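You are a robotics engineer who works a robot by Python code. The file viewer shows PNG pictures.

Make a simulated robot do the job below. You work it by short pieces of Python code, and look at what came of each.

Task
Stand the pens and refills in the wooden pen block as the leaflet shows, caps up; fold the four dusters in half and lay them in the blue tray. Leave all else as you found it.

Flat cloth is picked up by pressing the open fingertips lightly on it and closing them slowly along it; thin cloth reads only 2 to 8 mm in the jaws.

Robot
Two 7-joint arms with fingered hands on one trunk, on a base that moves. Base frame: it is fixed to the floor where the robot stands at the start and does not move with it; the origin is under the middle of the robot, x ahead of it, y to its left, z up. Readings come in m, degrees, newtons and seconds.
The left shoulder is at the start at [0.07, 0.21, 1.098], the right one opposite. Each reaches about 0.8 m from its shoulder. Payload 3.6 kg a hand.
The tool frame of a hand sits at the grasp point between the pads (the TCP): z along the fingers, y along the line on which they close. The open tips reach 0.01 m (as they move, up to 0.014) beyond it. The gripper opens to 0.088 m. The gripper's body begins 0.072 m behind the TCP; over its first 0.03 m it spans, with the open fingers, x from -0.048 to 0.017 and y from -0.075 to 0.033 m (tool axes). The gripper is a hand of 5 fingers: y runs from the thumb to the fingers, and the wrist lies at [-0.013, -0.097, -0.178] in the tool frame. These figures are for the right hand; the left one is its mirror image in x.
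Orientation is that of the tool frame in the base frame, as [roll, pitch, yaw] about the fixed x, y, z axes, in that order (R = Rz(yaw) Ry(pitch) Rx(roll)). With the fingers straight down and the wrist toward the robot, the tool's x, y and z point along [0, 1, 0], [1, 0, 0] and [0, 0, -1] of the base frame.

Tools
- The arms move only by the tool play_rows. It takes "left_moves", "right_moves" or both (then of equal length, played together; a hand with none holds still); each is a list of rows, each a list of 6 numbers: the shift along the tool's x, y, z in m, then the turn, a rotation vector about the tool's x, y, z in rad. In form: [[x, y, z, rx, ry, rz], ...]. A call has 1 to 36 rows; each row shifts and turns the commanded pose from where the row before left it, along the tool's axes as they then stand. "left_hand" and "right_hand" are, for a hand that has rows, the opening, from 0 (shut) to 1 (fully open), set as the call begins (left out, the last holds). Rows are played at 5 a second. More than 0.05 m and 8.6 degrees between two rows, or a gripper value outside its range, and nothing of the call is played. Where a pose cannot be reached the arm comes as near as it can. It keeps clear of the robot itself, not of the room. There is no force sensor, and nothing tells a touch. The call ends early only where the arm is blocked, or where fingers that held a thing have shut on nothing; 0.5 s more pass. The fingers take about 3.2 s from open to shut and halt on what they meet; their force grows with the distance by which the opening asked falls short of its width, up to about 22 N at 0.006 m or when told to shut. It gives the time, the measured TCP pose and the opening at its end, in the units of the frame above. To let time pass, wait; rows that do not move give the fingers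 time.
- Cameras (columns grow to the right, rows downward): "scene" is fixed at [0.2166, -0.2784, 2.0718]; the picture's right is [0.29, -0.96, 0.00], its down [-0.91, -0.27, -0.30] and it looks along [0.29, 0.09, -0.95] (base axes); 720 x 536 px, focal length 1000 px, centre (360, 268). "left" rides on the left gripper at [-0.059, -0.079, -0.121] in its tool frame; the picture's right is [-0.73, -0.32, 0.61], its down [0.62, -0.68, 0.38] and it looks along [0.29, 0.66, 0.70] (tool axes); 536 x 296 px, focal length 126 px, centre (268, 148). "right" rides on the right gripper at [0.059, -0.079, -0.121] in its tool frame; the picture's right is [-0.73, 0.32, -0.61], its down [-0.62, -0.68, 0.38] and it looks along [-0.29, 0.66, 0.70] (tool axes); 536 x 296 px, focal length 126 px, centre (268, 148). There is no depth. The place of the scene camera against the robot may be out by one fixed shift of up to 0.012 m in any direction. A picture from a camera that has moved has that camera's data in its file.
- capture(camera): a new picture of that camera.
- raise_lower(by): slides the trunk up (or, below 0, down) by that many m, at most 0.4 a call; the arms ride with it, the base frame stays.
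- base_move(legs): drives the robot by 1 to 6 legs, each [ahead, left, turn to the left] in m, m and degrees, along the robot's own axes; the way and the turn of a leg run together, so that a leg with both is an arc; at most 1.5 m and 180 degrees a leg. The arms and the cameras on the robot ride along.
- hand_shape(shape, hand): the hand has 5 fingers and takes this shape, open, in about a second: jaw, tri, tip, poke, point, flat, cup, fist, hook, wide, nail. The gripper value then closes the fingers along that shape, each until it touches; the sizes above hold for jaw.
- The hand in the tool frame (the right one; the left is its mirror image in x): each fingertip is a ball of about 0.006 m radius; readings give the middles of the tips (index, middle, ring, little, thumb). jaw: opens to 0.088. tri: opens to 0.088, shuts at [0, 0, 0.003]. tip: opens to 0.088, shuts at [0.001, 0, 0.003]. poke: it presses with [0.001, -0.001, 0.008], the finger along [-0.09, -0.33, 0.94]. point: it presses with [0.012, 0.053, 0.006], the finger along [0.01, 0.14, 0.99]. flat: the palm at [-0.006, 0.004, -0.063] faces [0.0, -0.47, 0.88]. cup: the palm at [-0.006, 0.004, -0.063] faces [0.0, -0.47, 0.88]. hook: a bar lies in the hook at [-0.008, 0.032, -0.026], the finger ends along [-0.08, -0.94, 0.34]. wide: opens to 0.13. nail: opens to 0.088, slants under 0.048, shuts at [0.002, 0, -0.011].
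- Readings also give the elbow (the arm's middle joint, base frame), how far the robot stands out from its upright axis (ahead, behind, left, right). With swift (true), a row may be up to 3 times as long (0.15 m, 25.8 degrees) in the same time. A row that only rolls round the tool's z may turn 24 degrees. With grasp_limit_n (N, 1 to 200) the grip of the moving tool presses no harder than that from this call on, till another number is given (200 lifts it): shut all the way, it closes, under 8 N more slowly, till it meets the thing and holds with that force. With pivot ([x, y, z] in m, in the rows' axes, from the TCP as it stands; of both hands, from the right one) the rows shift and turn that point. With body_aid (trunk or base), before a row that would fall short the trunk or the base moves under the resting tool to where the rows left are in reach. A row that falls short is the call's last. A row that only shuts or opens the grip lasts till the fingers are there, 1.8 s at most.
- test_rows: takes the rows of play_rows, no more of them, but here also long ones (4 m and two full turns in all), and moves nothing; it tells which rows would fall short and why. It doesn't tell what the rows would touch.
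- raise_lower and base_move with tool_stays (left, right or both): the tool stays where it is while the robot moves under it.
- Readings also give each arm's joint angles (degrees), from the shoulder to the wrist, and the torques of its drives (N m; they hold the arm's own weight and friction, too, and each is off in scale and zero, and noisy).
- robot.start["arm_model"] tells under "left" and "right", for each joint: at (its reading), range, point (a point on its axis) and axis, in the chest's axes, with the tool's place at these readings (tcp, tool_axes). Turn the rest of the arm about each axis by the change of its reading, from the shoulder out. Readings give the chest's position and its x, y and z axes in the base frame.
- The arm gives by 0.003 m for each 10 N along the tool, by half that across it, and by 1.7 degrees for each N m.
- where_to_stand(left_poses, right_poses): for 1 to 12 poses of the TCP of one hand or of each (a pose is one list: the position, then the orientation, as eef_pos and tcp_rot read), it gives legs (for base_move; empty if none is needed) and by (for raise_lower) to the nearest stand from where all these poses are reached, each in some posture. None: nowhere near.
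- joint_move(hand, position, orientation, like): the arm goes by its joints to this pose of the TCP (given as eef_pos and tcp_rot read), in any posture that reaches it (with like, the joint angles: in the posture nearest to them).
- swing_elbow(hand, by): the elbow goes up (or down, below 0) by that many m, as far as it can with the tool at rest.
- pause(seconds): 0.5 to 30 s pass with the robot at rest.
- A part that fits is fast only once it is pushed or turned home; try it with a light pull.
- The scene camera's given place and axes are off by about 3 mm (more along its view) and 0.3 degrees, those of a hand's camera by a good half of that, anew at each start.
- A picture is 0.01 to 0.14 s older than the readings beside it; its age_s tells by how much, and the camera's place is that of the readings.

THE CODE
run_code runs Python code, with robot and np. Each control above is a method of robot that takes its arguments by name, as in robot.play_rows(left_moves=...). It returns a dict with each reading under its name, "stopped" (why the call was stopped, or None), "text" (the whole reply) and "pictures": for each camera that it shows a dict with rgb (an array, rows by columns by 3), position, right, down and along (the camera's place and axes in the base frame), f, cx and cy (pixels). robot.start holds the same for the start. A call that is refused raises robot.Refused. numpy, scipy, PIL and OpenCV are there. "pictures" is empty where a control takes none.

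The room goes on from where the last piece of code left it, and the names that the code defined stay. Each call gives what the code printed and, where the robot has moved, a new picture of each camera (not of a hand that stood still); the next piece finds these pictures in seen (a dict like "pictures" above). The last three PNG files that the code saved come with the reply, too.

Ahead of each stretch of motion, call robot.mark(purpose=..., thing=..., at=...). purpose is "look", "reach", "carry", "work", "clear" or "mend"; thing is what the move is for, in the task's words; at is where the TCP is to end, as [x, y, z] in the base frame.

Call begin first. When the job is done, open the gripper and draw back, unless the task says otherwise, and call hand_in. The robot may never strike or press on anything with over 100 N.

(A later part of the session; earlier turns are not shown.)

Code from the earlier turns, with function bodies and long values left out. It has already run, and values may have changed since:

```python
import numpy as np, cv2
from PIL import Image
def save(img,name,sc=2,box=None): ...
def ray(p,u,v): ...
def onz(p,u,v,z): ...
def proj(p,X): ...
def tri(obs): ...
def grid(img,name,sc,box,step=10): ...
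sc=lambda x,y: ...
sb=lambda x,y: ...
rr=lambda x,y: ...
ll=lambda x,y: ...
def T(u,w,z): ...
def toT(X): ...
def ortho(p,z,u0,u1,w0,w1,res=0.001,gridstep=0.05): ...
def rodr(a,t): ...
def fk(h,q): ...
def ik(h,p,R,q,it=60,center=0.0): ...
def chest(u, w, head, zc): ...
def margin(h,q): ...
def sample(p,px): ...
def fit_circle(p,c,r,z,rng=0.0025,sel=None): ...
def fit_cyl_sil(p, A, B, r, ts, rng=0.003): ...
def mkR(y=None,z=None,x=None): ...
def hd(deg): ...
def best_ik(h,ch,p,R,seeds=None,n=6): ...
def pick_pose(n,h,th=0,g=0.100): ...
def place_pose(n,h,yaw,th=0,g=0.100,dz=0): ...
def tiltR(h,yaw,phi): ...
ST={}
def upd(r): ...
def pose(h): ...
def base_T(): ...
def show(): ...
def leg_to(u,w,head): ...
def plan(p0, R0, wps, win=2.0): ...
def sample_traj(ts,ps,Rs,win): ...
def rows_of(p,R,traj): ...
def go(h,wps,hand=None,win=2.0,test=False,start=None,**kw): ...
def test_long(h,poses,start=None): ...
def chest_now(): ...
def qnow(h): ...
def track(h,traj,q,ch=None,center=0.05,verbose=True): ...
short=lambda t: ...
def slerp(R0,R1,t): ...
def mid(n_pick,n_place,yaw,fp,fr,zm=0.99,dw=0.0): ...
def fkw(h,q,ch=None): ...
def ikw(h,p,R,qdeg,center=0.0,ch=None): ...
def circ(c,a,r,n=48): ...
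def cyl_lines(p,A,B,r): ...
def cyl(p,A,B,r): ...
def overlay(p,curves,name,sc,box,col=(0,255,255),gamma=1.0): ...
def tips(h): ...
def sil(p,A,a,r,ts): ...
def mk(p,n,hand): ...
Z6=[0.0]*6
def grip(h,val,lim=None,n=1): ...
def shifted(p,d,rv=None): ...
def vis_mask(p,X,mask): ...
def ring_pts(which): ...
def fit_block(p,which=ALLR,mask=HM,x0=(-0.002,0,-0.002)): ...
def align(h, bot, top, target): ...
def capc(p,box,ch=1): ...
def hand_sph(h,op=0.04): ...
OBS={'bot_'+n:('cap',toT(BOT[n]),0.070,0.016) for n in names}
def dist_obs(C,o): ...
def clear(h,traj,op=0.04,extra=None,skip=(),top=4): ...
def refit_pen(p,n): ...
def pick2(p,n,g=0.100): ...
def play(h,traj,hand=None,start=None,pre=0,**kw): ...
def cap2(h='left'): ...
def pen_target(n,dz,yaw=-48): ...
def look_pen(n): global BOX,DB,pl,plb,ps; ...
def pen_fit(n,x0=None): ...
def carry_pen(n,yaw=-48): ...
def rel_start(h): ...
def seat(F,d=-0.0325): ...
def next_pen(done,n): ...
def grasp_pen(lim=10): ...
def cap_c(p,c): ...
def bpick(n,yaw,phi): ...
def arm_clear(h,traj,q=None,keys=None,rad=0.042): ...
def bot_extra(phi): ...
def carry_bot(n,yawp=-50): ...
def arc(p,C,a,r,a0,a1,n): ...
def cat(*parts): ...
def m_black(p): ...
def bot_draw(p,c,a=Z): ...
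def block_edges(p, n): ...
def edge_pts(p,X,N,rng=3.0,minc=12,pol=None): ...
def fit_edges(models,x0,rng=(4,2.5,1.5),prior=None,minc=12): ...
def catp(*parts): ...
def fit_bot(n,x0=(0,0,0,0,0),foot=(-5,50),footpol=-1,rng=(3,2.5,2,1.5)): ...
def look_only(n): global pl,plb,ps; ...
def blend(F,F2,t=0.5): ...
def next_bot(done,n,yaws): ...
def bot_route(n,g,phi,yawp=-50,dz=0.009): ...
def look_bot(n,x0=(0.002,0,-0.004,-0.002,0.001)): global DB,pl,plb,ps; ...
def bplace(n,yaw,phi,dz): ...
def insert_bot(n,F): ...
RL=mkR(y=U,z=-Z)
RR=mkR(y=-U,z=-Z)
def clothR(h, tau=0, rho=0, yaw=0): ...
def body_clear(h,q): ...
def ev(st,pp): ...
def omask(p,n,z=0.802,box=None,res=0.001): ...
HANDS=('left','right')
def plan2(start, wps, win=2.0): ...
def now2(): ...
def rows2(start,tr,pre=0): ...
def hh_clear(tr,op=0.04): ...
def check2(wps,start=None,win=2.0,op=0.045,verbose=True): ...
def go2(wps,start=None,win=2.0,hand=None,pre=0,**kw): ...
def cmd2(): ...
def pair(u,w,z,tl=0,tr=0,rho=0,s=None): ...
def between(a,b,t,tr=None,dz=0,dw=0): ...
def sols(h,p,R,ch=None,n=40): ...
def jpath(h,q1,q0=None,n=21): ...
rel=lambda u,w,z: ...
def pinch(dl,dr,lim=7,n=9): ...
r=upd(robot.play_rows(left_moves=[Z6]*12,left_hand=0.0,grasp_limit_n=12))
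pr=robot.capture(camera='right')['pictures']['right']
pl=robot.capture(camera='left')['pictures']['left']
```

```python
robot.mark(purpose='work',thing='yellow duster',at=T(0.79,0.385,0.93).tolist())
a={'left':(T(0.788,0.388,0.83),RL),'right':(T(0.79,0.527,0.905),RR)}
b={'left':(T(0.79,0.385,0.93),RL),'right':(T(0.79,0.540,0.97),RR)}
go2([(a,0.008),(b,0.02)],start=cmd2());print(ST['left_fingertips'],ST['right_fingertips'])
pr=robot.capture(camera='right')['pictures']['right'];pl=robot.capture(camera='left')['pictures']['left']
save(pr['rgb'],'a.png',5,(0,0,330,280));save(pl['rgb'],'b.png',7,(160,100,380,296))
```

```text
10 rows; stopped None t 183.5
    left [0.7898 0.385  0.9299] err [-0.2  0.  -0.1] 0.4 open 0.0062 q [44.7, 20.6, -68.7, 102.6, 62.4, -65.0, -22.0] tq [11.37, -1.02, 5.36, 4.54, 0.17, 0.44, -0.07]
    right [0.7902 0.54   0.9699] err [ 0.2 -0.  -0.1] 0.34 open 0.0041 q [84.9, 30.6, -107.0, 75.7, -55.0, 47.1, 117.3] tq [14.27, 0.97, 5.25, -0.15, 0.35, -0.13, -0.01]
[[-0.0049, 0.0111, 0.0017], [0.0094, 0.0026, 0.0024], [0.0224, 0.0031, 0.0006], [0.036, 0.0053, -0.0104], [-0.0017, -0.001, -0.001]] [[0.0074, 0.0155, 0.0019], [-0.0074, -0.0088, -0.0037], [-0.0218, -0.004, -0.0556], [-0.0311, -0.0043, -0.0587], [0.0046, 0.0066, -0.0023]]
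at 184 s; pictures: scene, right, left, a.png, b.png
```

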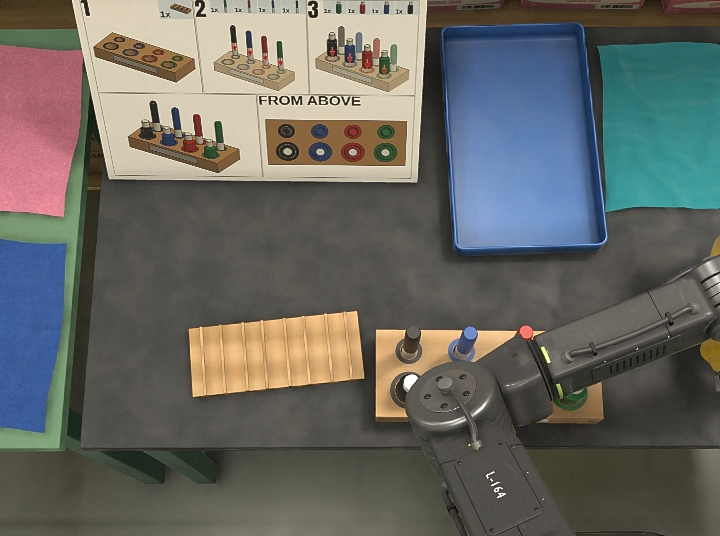

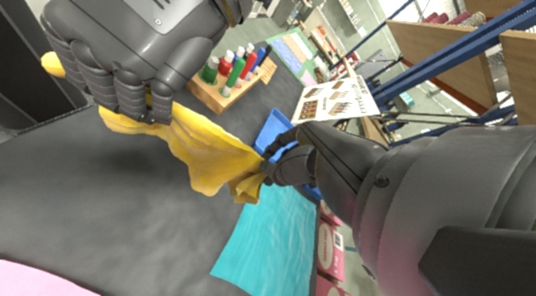

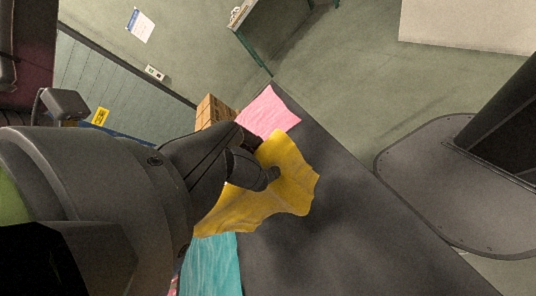

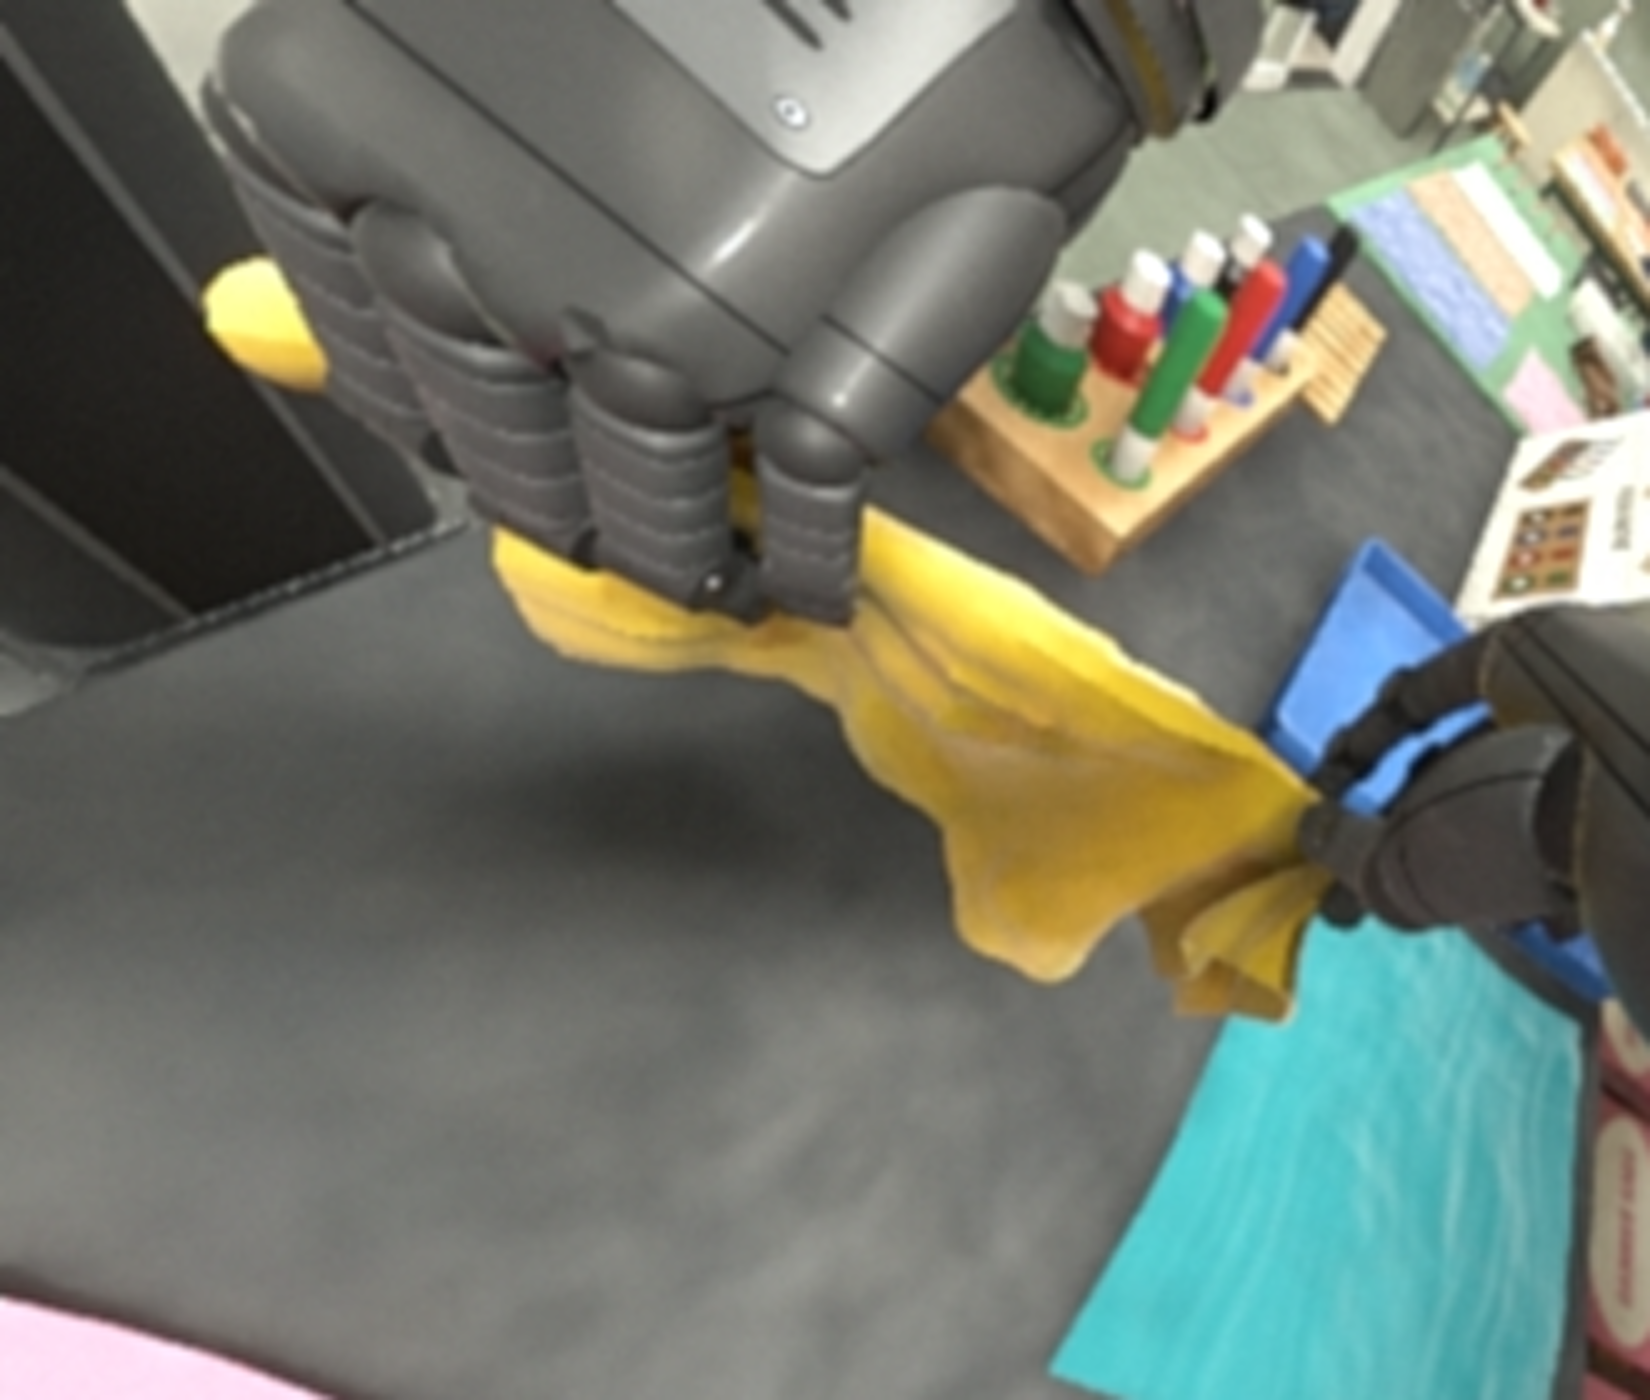

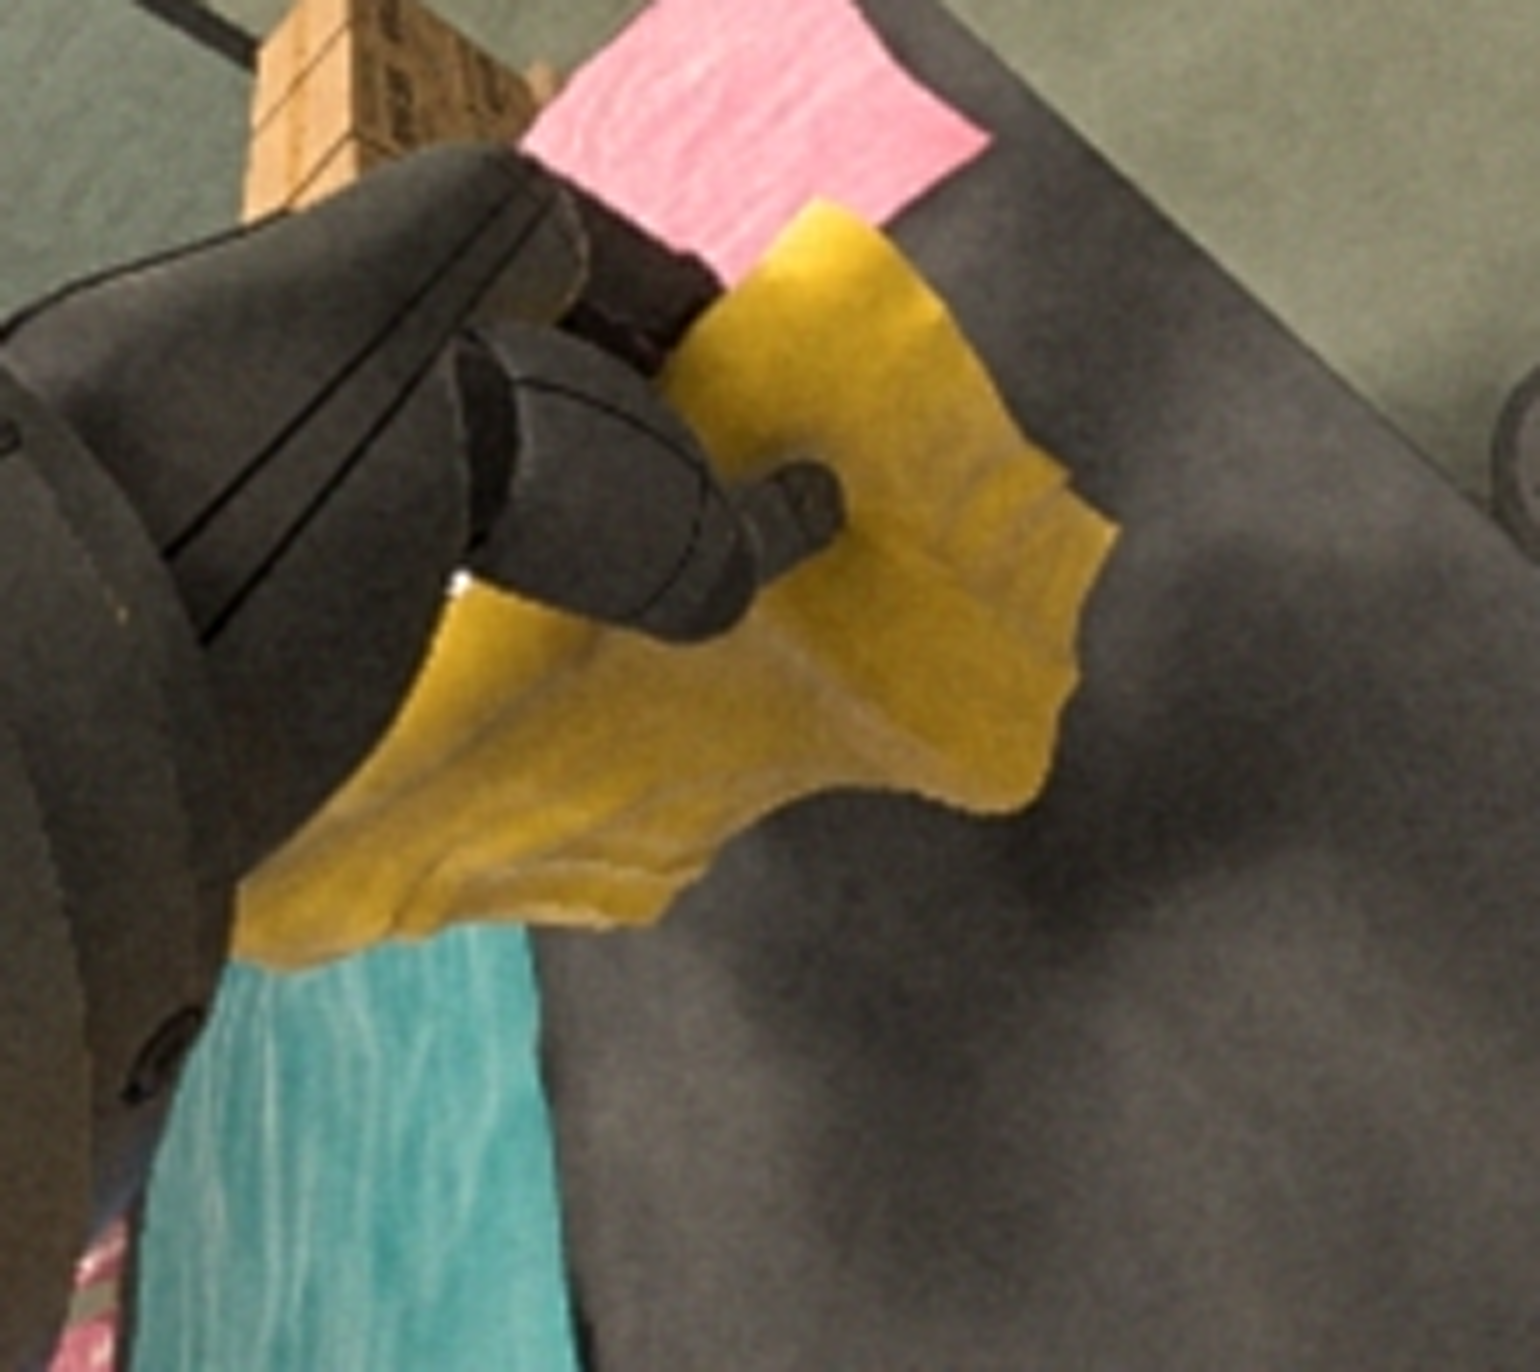

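```python
show()
for c in ['scene','left','right']:
    r=robot.capture(camera=c); p=r['pictures'][c]
    from PIL import Image
    im=Image.fromarray(p['rgb']); im=im.resize((im.width*2,im.height*2),Image.LANCZOS); im.save(f'/tmp/c_{c}.png')
```

```text
t 183.5 stopped None base [ 0.72  -0.012  0.05 ] chest z 1.2827
  left [0.7898 0.385  0.9299] [-179.9, 0.3, 16.5] open 0.0062 q [44.7, 20.6, -68.7, 102.6, 62.4, -65.0, -22.0] elbow [0.4275 0.2755 1.079 ]
  right [0.7902 0.54   0.9699] [-179.8, -0.1, -163.5] open 0.0041 q [84.9, 30.6, -107.0, 75.7, -55.0, 47.1, 117.3] elbow [1.0622 0.3372 1.25  ]
at 184 s; pictures: c_scene.png, c_left.png, c_right.png
```

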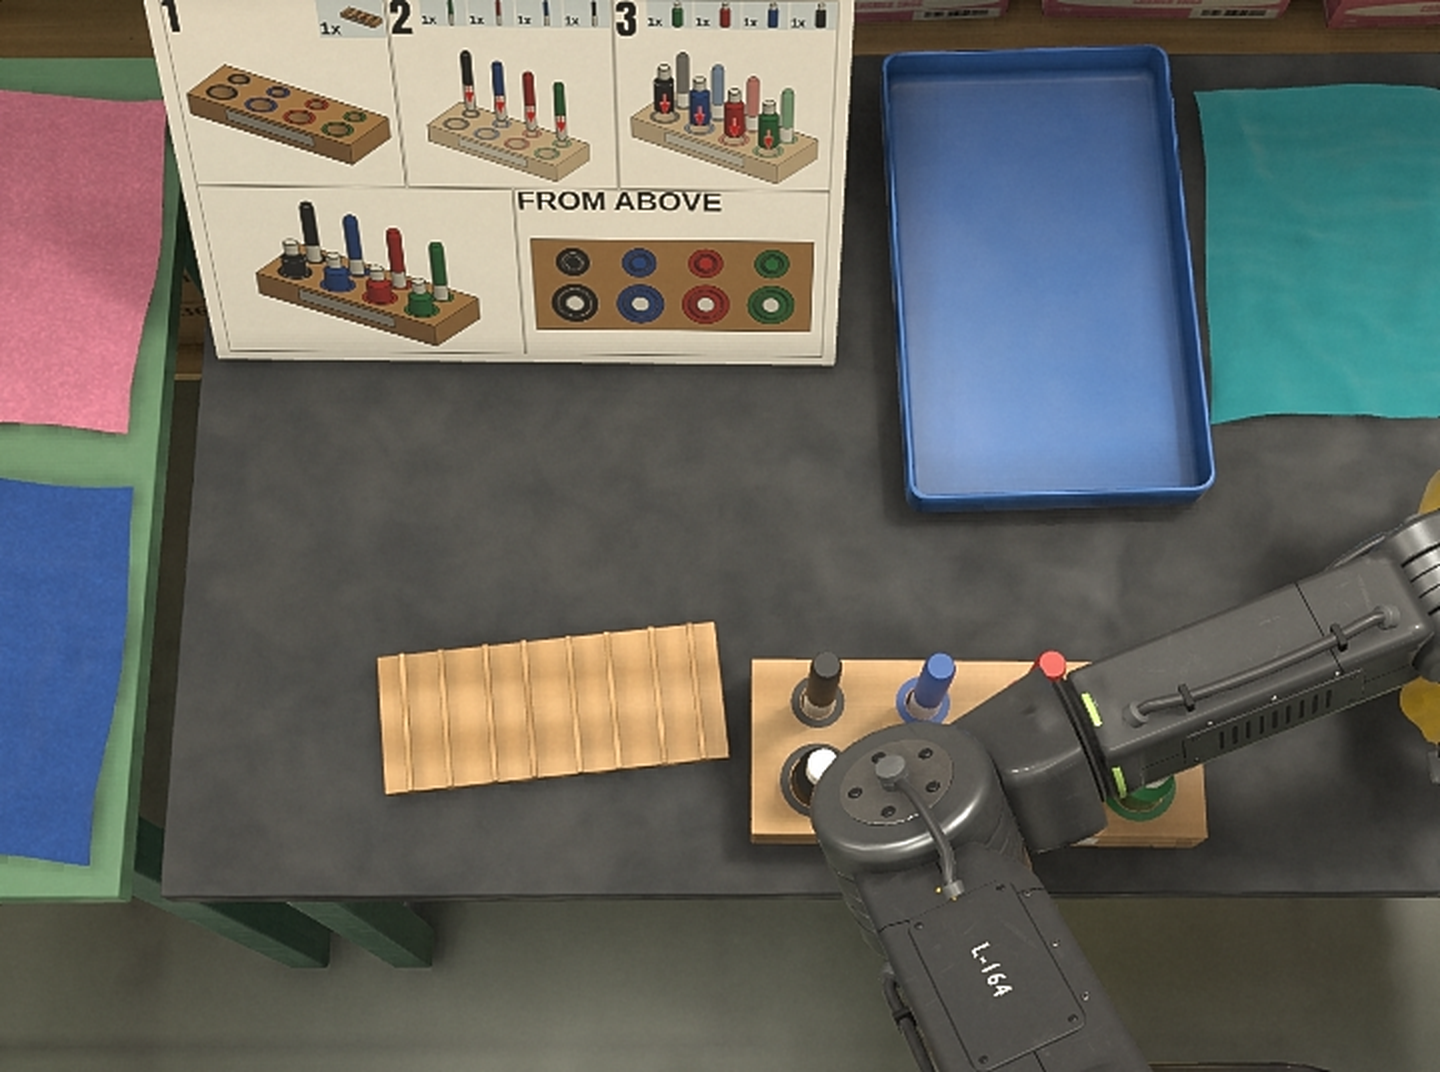

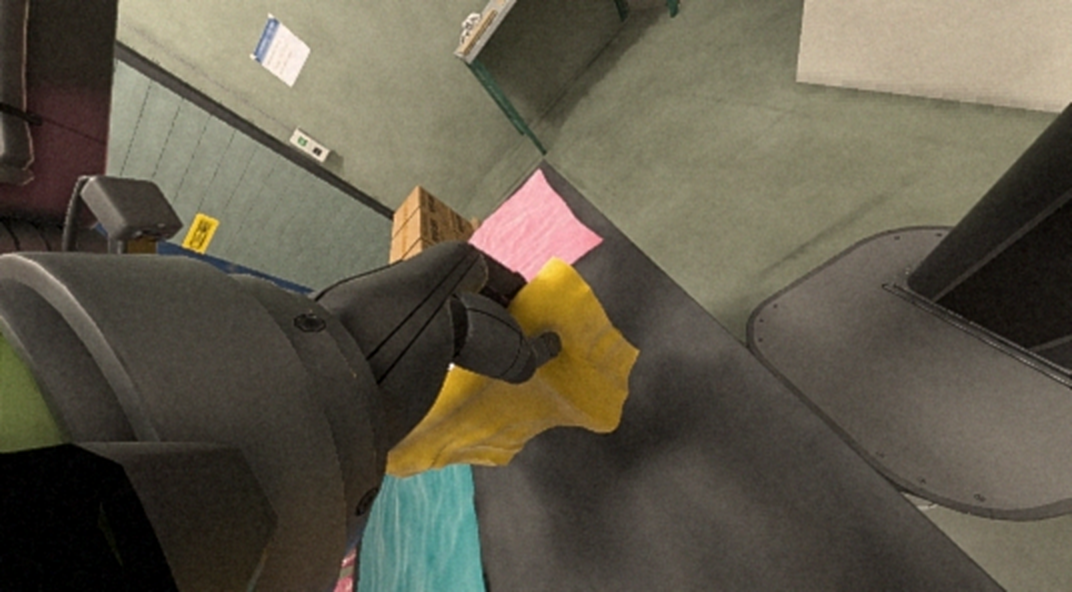

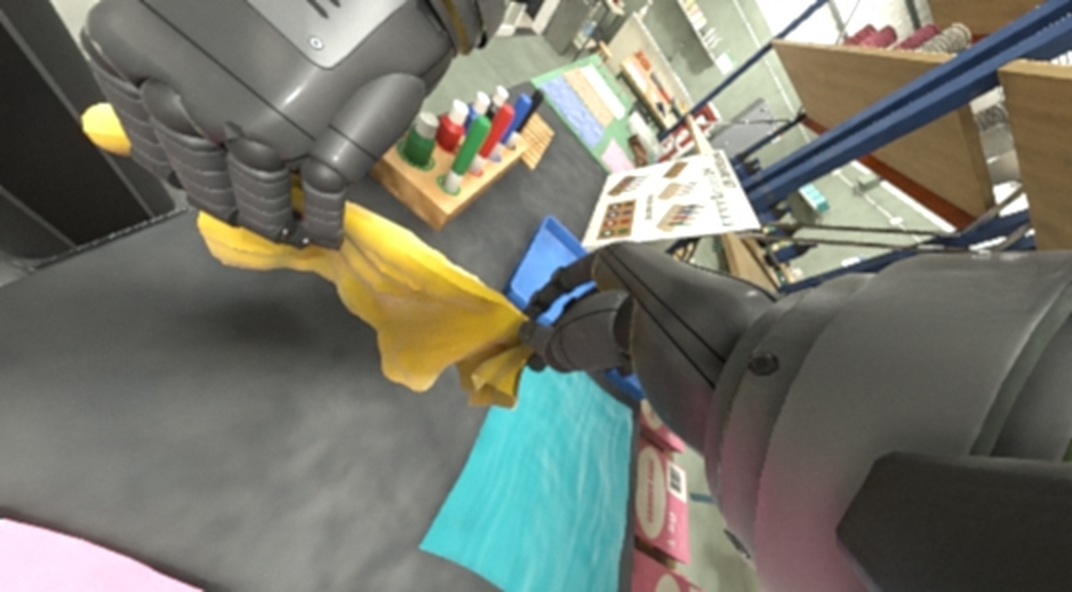

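```python
print(OBS)
def lay_pair(ul,wl,zl,ur,wr,zr,tl=0,tr=10,rl=0,rr=0):
    return {'left':(T(ul,wl,zl),clothR('left',tl,rl)),'right':(T(ur,wr,zr),clothR('right',tr,rr))}
PP=[lay_pair(0.64,0.655,0.94,0.64,0.812,0.975,5,10),lay_pair(0.535,0.628,0.825,0.49,0.783,0.822,5,10,15,10),pair(0.791,0.736,0.81,5,12,s=0.088),pair(0.791,0.736,0.97,5,12,s=0.088)]
for st in [(0.66,0.20,8,1.2),(0.68,0.20,10,1.2),(0.66,0.22,5,1.2),(0.64,0.21,0,1.2),(0.68,0.21,5,1.22),(0.68,0.22,10,1.24)]:
    print(st,[ev(st,pp) for pp in PP])
```

```text
{'block': ('box', [0.347, 0.321, 0.8], [0.628, 0.434, 0.8415]), 'table': ('box', [-1.0, 0.287, 0.7], [1.22, 0.885, 0.801]), 'trayL': ('box', [0.445, 0.545, 0.8], [0.458, 0.88, 0.835]), 'trayR': ('box', [0.638, 0.545, 0.8], [0.652, 0.88, 0.835]), 'trayN': ('box', [0.445, 0.543, 0.8], [0.652, 0.553, 0.835]), 'trayF': ('box', [0.445, 0.87, 0.8], [0.652, 0.882, 0.835]), 'shelf': ('box', [-1.0, 0.89, 0.3], [1.3, 1.3, 2.2]), 'leaflet': ('leaf',), 'pen_green': ('cap', array([0.5875, 0.4052, 0.8108]), 0.122, 0.0095), 'pen_red': ('cap', array([0.5212, 0.4054, 0.8116]), 0.122, 0.0095), 'pen_blue': ('cap', array([0.4554, 0.4067, 0.8111]), 0.122, 0.0095), 'pen_black': ('cap', array([0.3892, 0.407 , 0.8117]), 0.122, 0.0095), 'seat_green': ('cap', array([0.5877, 0.3542, 0.8111]), 0.072, 0.0125), 'seat_red': ('cap', array([0.5217, 0.3552, 0.811 ]), 0.072, 0.0125), 'seat_blue': ('cap', array([0.4557, 0.3558, 0.811 ]), 0.072, 0.0125), 'seat_black': ('cap', array([0.3899, 0.3568, 0.811 ]), 0.072, 0.0125)}
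(0.66, 0.2, 8, 1.2) [[34, 34], [29, 15], [21, 40], [24, 24]]
(0.68, 0.2, 10, 1.2) [[18, 38], [44, 15], [22, 31], [18, 33]]
(0.66, 0.22, 5, 1.2) [[37, 37], [43, -99], [26, 23], [19, 32]]
(0.64, 0.21, 0, 1.2) [[15, 23], [41, 4], [28, 36], [32, 18]]
(0.68, 0.21, 5, 1.22) [[22, 21], [19, -99], [27, 36], [17, -99]]
(0.68, 0.22, 10, 1.24) [[39, 32], [45, 15], [19, 38], [24, 24]]
at 184 s; pictures: none, as the robot has not moved
```

```python
def carry_along(pp,st0,st1):
    (p0,R0),(p1,R1)=chest(*st0),chest(*st1);D=R1@R0.T
    return {h:(p1+D@(pp[h][0]-p0),D@pp[h][1]) for h in HANDS}
def st_now(): 
    b=base_T();return (b[0],b[1],b[2],float(chest_now()[0][2]))
def trk(st,seq,q0=None):
    # returns per hand min margin, body clearance, error, end q
    tr=plan2(seq[0],[(s,0.03,6) for s in seq[1:]],win=1.0);ch=chest(*st);out={}
    for h in HANDS:
        q=(q0 or {}).get(h,qnow(h));worst=99;we=0;bc=9;wj=None
        for p,R in [seq[0][h]]*3+tr[h]:
            q,e=ik(h,ch[1].T@(p-ch[0]),ch[1].T@R,q,it=25,center=0.1)
            m=margin(h,q)
            if m.min()<worst: worst=m.min();wj=int(m.argmin())
            we=max(we,e);bc=min(bc,body_clear(h,q))
        out[h]=(round(worst),wj,round(we,4),round(bc,3),np.round(np.degrees(q)))
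    return out
s0=st_now();print(s0)
for st in [(0.66,0.20,8,1.2),(0.64,0.20,10,1.2),(0.66,0.20,14,1.2),(0.62,0.19,5,1.2),(0.66,0.17,10,1.2),(0.62,0.19,10,1.24),(0.66,0.19,12,1.24)]:
    c=carry_along(cmd2(),s0,st)
    o=trk(st,[c]+PP[:2]+[pair(0.55,0.71,0.9,5,10),pair(0.79,0.736,0.88,5,12,s=0.088)]+PP[2:])
    print(st,[np.round(toT(c[h][0]),3) for h in HANDS]);print('    ',o['left'],o['right'])
```

```text
(np.float64(0.720150359101285), np.float64(-0.012160603862074197), np.float64(0.05000000000000071), 1.2827)
(0.66, 0.2, 8, 1.2) [array([0.674, 0.603, 0.847]), array([0.653, 0.757, 0.887])]
     (21, 5, np.float64(0.0), np.float64(0.121), array([ 79.,   1., -86.,  84.,  85., -56., -19.])) (20, 1, np.float64(0.0), np.float64(0.132), array([ 82.,  48., -87.,  76., -67.,  57., 112.]))
(0.64, 0.2, 10, 1.2) [array([0.64 , 0.603, 0.847]), array([0.613, 0.756, 0.887])]
     (15, 1, np.float64(0.0), np.float64(0.106), array([ 79.,  -5., -86.,  78.,  86., -56., -21.])) (23, 5, np.float64(0.0), np.float64(0.149), array([ 81.,  54., -86.,  78., -66.,  58., 111.]))
(0.66, 0.2, 14, 1.2) [array([0.632, 0.602, 0.847]), array([0.595, 0.753, 0.887])]
     (13, 1, np.float64(0.0), np.float64(0.102), array([ 79.,  -7., -87.,  77.,  88., -56., -25.])) (24, 5, np.float64(0.0), np.float64(0.154), array([ 79.,  59., -83.,  83., -69.,  57., 115.]))
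(0.62, 0.19, 5, 1.2) [array([0.655, 0.592, 0.847]), array([0.642, 0.746, 0.887])]
     (17, 1, np.float64(0.0), np.float64(0.111), array([ 79.,  -3., -86.,  78.,  84., -56., -19.])) (20, 1, np.float64(0.0), np.float64(0.132), array([ 83.,  45., -89.,  67., -61.,  60., 104.]))
(0.66, 0.17, 10, 1.2) [array([0.66 , 0.573, 0.847]), array([0.633, 0.726, 0.887])]
     (15, 1, np.float64(0.0), np.float64(0.108), array([ 79.,  -4., -85.,  73.,  90., -57., -29.])) (11, 1, np.float64(0.0005), np.float64(0.111), array([ 82.,  46., -88.,  67., -63.,  59., 107.]))
(0.62, 0.19, 10, 1.24) [array([0.62 , 0.593, 0.887]), array([0.593, 0.746, 0.927])]
     (6, 1, np.float64(0.0), np.float64(0.079), array([ 72., -10., -86.,  69.,  82., -55., -26.])) (24, 5, np.float64(0.0), np.float64(0.14), array([ 75.,  52., -84.,  71., -64.,  57., 103.]))
(0.66, 0.19, 12, 1.24) [array([0.646, 0.593, 0.887]), array([0.614, 0.745, 0.927])]
     (12, 1, np.float64(0.0), np.float64(0.092), array([ 73.,  -5., -86.,  75.,  84., -55., -28.])) (20, 1, np.float64(0.0), np.float64(0.127), array([ 75.,  52., -83.,  75., -68.,  55., 109.]))
at 184 s; pictures: none, as the robot has not moved
```

```python
ST_TRAY=(0.66,0.20,8,1.2)
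A0=lay_pair(0.635,0.650,0.94,0.635,0.806,0.975,5,10)
pre=carry_along(A0,ST_TRAY,s0)
print([np.round(toT(pre[h][0]),3) for h in HANDS])
ok=check2([(pre,0.025,5)],start=cmd2(),op=0.01)
print(leg_to(*ST_TRAY[:3]))
```

```text
[array([0.758, 0.437, 1.023]), array([0.779, 0.591, 1.058])]
7 rows: every row is in reach hand-hand 0.079
    left [(0.142, 'pen_green', 0, 18), (0.166, 'block', 0, 2), (0.171, 'seat_green', 0, 6)] ((0.111, 'pen_red', 0), array([ 56.,  23., -62., 102.,  76., -73., -33.]))
    right [(0.178, 'trayN', 0, 0), (0.178, 'trayR', 0, 1), (0.212, 'pen_green', 0, 3)] ((0.288, 'shelf', 6), array([  96.,   30., -108.,   77.,  -60.,   42.,  129.]))
[0.21603262948832463, 0.045146285361298874, 7.949999999999999]
at 184 s; pictures: scene
```

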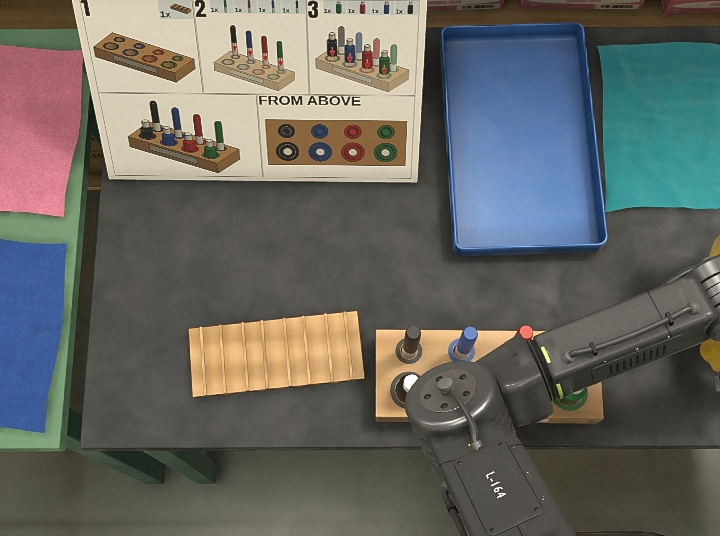

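```python
robot.mark(purpose='carry',thing='yellow duster to the blue tray',at=[float(x) for x in T(0.535,0.63,0.825)])
r=go2([(pre,0.025,5)],start=cmd2())
if r['stopped'] is None and min(ST['left_opening'],ST['right_opening'])>0.0025:
    r=upd(robot.base_move(legs=[leg_to(*ST_TRAY[:3])]));show()
```

```text
7 rows; stopped None t 186.0
    left [0.757  0.4373 1.0227] err [-0.6  0.3  0. ] 0.22 open 0.006 q [61.3, 25.6, -69.0, 102.3, 80.3, -67.6, -31.8] tq [12.86, 0.58, 6.12, 2.99, 0.24, 0.51, -0.09]
    right [0.7793 0.5918 1.0577] err [0.1 0.3 0. ] 0.36 open 0.0041 q [96.1, 29.8, -108.5, 78.1, -60.6, 42.0, 130.0] tq [15.37, -0.37, 5.14, -0.91, 0.07, -0.48, 0.03]
t 188.4 stopped None base [0.663 0.202 8.15 ] chest z 1.2823
  left [0.6339 0.6522 1.0219] [-180.0, -4.7, 16.8] open 0.006 q [61.3, 25.6, -69.0, 102.2, 80.3, -67.6, -31.8] elbow [0.299  0.4833 1.153 ]
  right [0.634  0.8085 1.057 ] [179.9, 9.7, -163.3] open 0.0041 q [96.0, 29.7, -108.4, 78.0, -60.6, 42.0, 129.9] elbow [0.9461 0.5967 1.303 ]
at 188 s; pictures: scene, right, left
```

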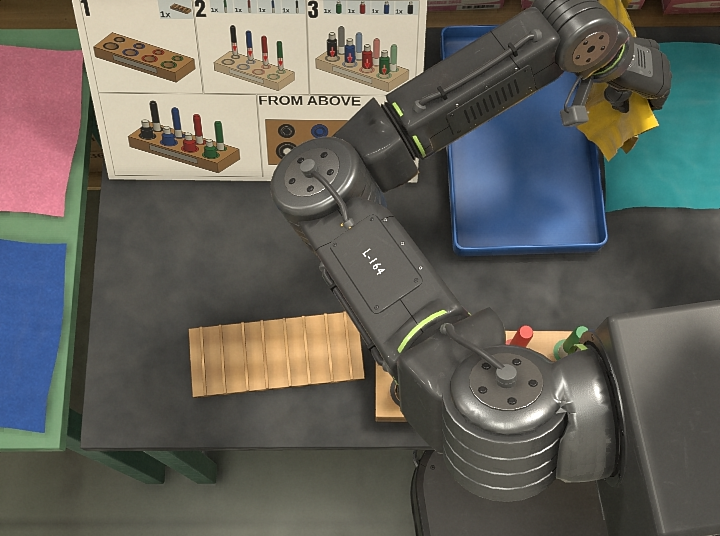

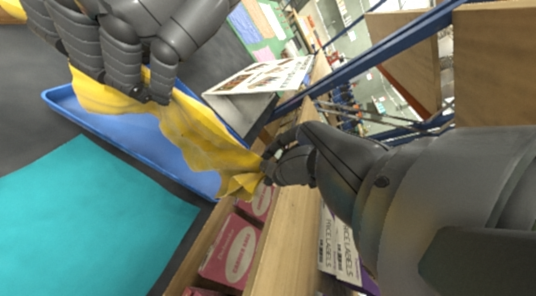

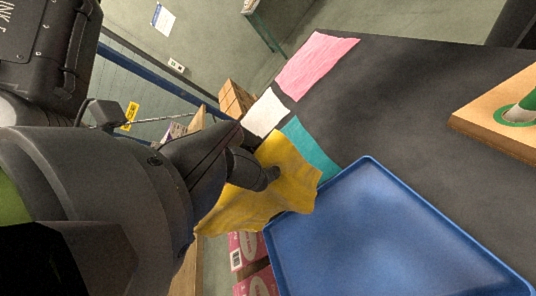

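```python
PS,PL,PR=seen['scene'],seen['left'],seen['right']
save(PS['rgb'],'/tmp/a.png',5,(540,0,720,180));save(PL['rgb'],'/tmp/b.png',6,(170,100,350,260));save(PR['rgb'],'/tmp/c.png',5,(50,40,300,220))
print(toT(PL['position']),toT(PR['position']))
import inspect;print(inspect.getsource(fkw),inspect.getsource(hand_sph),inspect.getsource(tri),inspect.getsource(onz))
```

```text
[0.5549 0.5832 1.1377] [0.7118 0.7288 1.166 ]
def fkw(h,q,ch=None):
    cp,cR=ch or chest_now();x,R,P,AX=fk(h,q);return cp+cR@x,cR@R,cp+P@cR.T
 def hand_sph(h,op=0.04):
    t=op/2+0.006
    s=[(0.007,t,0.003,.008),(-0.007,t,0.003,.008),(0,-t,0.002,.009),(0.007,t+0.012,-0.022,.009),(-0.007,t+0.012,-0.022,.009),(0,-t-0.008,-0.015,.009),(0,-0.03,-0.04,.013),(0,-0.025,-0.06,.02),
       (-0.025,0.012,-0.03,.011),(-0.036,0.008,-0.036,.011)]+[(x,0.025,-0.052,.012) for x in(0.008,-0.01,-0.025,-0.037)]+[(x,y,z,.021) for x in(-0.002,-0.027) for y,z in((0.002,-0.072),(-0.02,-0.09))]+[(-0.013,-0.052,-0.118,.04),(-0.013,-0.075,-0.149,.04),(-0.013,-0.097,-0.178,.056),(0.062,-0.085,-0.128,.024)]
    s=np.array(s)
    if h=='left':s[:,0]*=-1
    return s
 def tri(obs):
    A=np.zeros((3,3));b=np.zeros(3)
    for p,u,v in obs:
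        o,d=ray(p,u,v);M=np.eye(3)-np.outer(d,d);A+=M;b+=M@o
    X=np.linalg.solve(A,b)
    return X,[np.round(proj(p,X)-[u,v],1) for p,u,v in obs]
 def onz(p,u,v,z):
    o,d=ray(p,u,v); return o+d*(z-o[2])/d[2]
at 188 s; pictures: a.png, b.png, c.png
```

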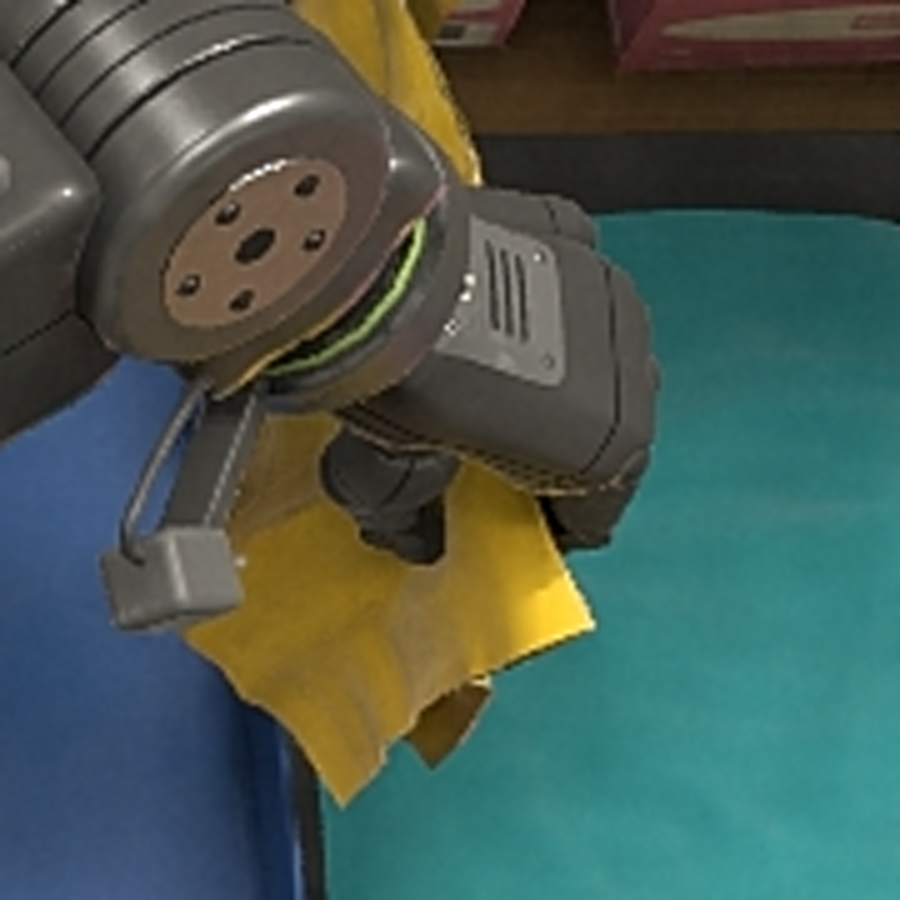

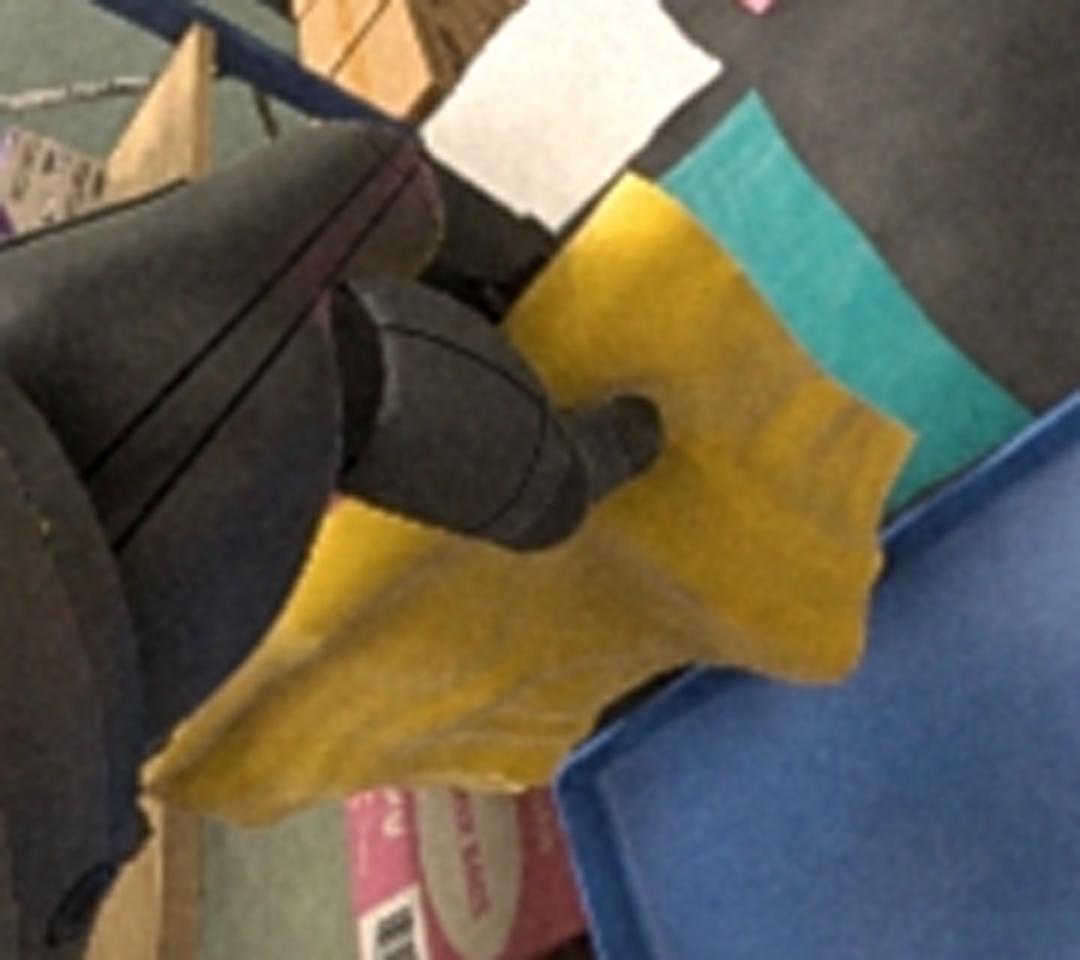

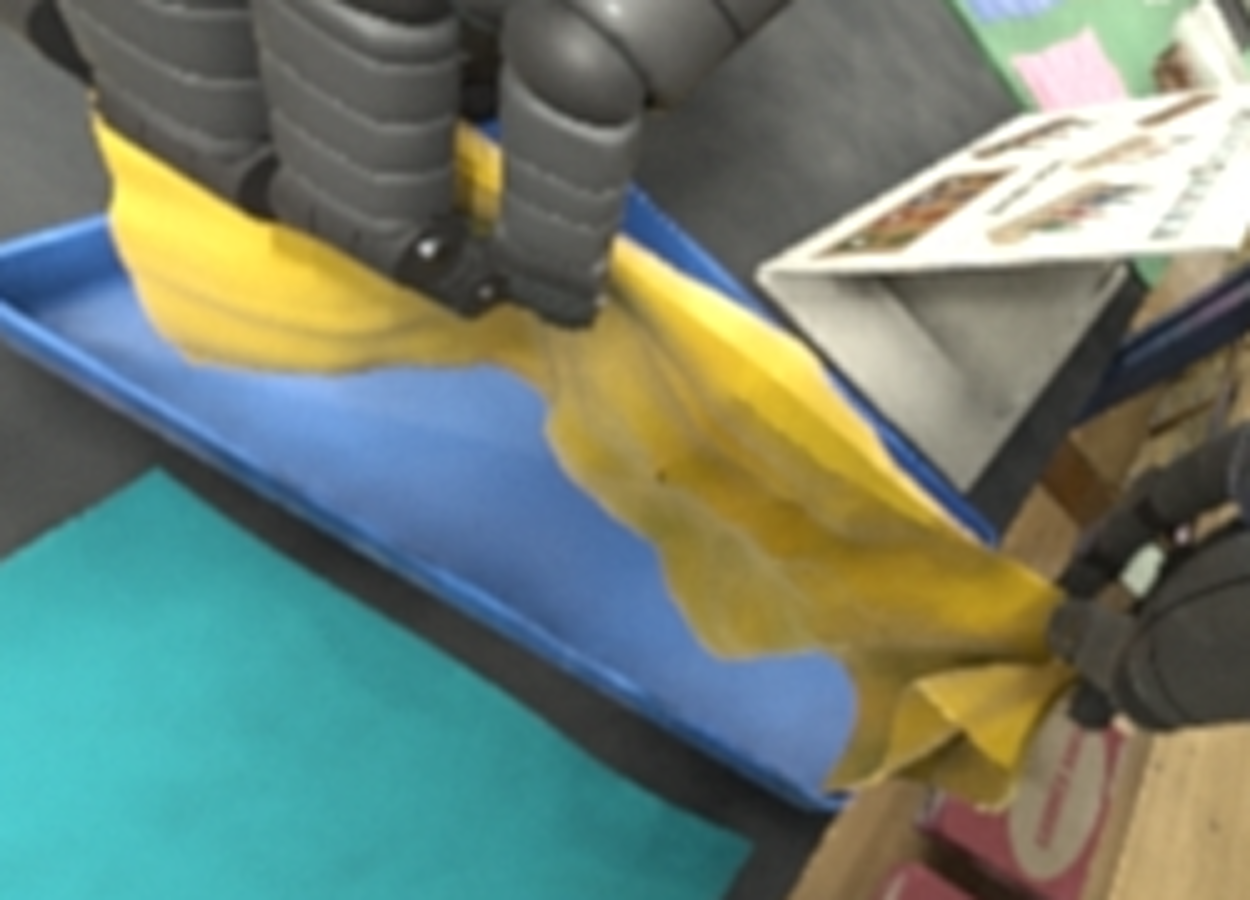

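```python
import inspect
Ps=shifted(PS) if len(inspect.signature(shifted).parameters)==1 or list(inspect.signature(shifted).parameters.values())[1].default is not inspect._empty else shifted(PS,T(-0.001,0.003,-0.002))
for n,a,b in [('near corner L',(608.6,161),(322.8,172.2)),('crest near',(659,125.6),(275.3,128.7)),('flare',(577.4,127),(311.7,213))]:
    X,e=tri([(Ps,*a),(PL,*b)]);print(n,toT(X),e)
def on_sphere(p,u,v,c,r):
    o,d=ray(p,u,v);b=d@(o-c);disc=b*b-((o-c)@(o-c)-r*r)
    return [toT(o+d*t) for t in(-b-np.sqrt(max(disc,0)),-b+np.sqrt(max(disc,0)))]
c=pose('right')[0]
for n,px,rr in [('far corner R',(50+830/5,40+790/5),0.13),('far corner L?',(50+1000/5,40+805/5),0.13),('pleat',(50+915/5,40+683/5),0.06),('bulge',(50+725/5,40+658/5),0.13)]:
    print(n,on_sphere(PR,*px,c,rr))
X,e=tri([(Ps,540+435/5,767/5),(PR,50+190/5,40+357/5)]);print('near corner R',toT(X),e)
X,e=tri([(Ps,540+492/5,682/5),(PR,50+190/5,40+357/5)]);print('near corner R',toT(X),e)
```

```text
near corner L [0.628  0.6167 0.9506] [array([-1.4,  0.8]), array([-1.2, -0.7])]
crest near [0.6633 0.6162 1.0443] [array([-0.7,  3.2]), array([-3. ,  0.9])]
flare [0.5792 0.6348 1.012 ] [array([-0.9, -0.9]), array([ 0.3, -1.7])]
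far corner R [array([0.7056, 0.7391, 1.1404]), array([0.6543, 0.8241, 0.9295])]
far corner L? [array([0.7039, 0.7434, 1.1452]), array([0.6298, 0.8813, 0.9494])]
pleat [array([0.6715, 0.7667, 1.0782]), array([0.6345, 0.8016, 0.9974])]
bulge [array([0.703 , 0.7333, 1.1376]), array([0.6399, 0.7659, 0.9343])]
near corner R [0.6556 0.6331 0.9392] [array([-0.5, -0.3]), array([-1.1, -0. ])]
near corner R [0.6628 0.644  0.9659] [array([-1. , -0.5]), array([-2.4, -0. ])]
at 188 s; pictures: none, as the robot has not moved
```

```python
r=upd(robot.raise_lower(by=-0.082));show()
def upper_clear(h,traj,rad=0.05):
    q=qnow(h);cp,cR=chest_now();best=(9,None,None)
    for i,(p,R) in enumerate(traj):
        q,e=ik(h,cR.T@(p-cp),cR.T@R,q,it=25);x,Rx,P=fkw(h,q)
        C=toT(np.array([P[1]*(1-t)+P[3]*t for t in np.linspace(0,1,9)]))
        for k,o in OBS.items():
            d=(dist_obs(C.copy(),o)-rad).min()
            if d<best[0]:best=(round(float(d),3),k,i)
    return best
LAY=[(lay_pair(0.624,0.646,0.906,0.624,0.802,0.945,5,10,0,0),0.022),
     (lay_pair(0.605,0.640,0.881,0.600,0.796,0.922,5,10,3,0),0.02),
     (lay_pair(0.585,0.635,0.866,0.570,0.791,0.905,5,10,6,0),0.02),
     (lay_pair(0.565,0.631,0.851,0.540,0.787,0.884,5,10,9,0),0.02),
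     (lay_pair(0.546,0.628,0.835,0.511,0.784,0.854,5,10,12,0),0.02),
     (lay_pair(0.531,0.626,0.824,0.488,0.782,0.822,5,10,15,0),0.02)]
check2(LAY,op=0.01,win=1.5)
tr=plan2(now2(),LAY,1.5)
for h in HANDS: print(upper_clear(h,tr[h]),arm_clear(h,tr[h]))
```

```text
t 190.8 stopped None base [0.663 0.202 8.15 ] chest z 1.2004
  left [0.6345 0.6519 0.9417] [-180.0, -4.8, 16.8] open 0.006 q [61.5, 25.5, -69.0, 102.2, 80.4, -67.7, -31.8] elbow [0.299  0.4833 1.072 ]
  right [0.6346 0.8077 0.976 ] [179.9, 9.7, -163.3] open 0.0041 q [96.2, 29.7, -108.6, 77.9, -60.4, 42.0, 129.8] elbow [0.9461 0.5967 1.221 ]
13 rows: every row is in reach hand-hand 0.038
    left [(0.026, 'trayL', 12, 6), (0.04, 'trayR', 4, 0), (0.044, 'leaflet', 12, 18)] ((0.063, 'leaflet', 12), array([ 40.,  42., -62.,  96., 100., -53., -72.]))
    right [(0.001, 'trayL', 12, 3), (0.043, 'shelf', 0, 9), (0.054, 'trayF', 12, 9)] ((0.059, 'shelf', 0), array([  76.,    1., -110.,   48.,  -63.,   32.,  127.]))
(0.102, 'pen_black', 4) ((0.063, 'leaflet', 12), array([ 40.,  42., -62.,  96., 100., -53., -72.]), array([0.2322, 0.3822, 1.02  ]), array([0.3913, 0.623 , 0.9711]))
(0.229, 'shelf', 6) ((0.059, 'shelf', 0), array([  76.,    1., -110.,   48.,  -63.,   32.,  127.]), array([0.792 , 0.5935, 1.1169]), array([0.5848, 0.7635, 0.9993]))
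at 191 s; pictures: scene, right, left
```

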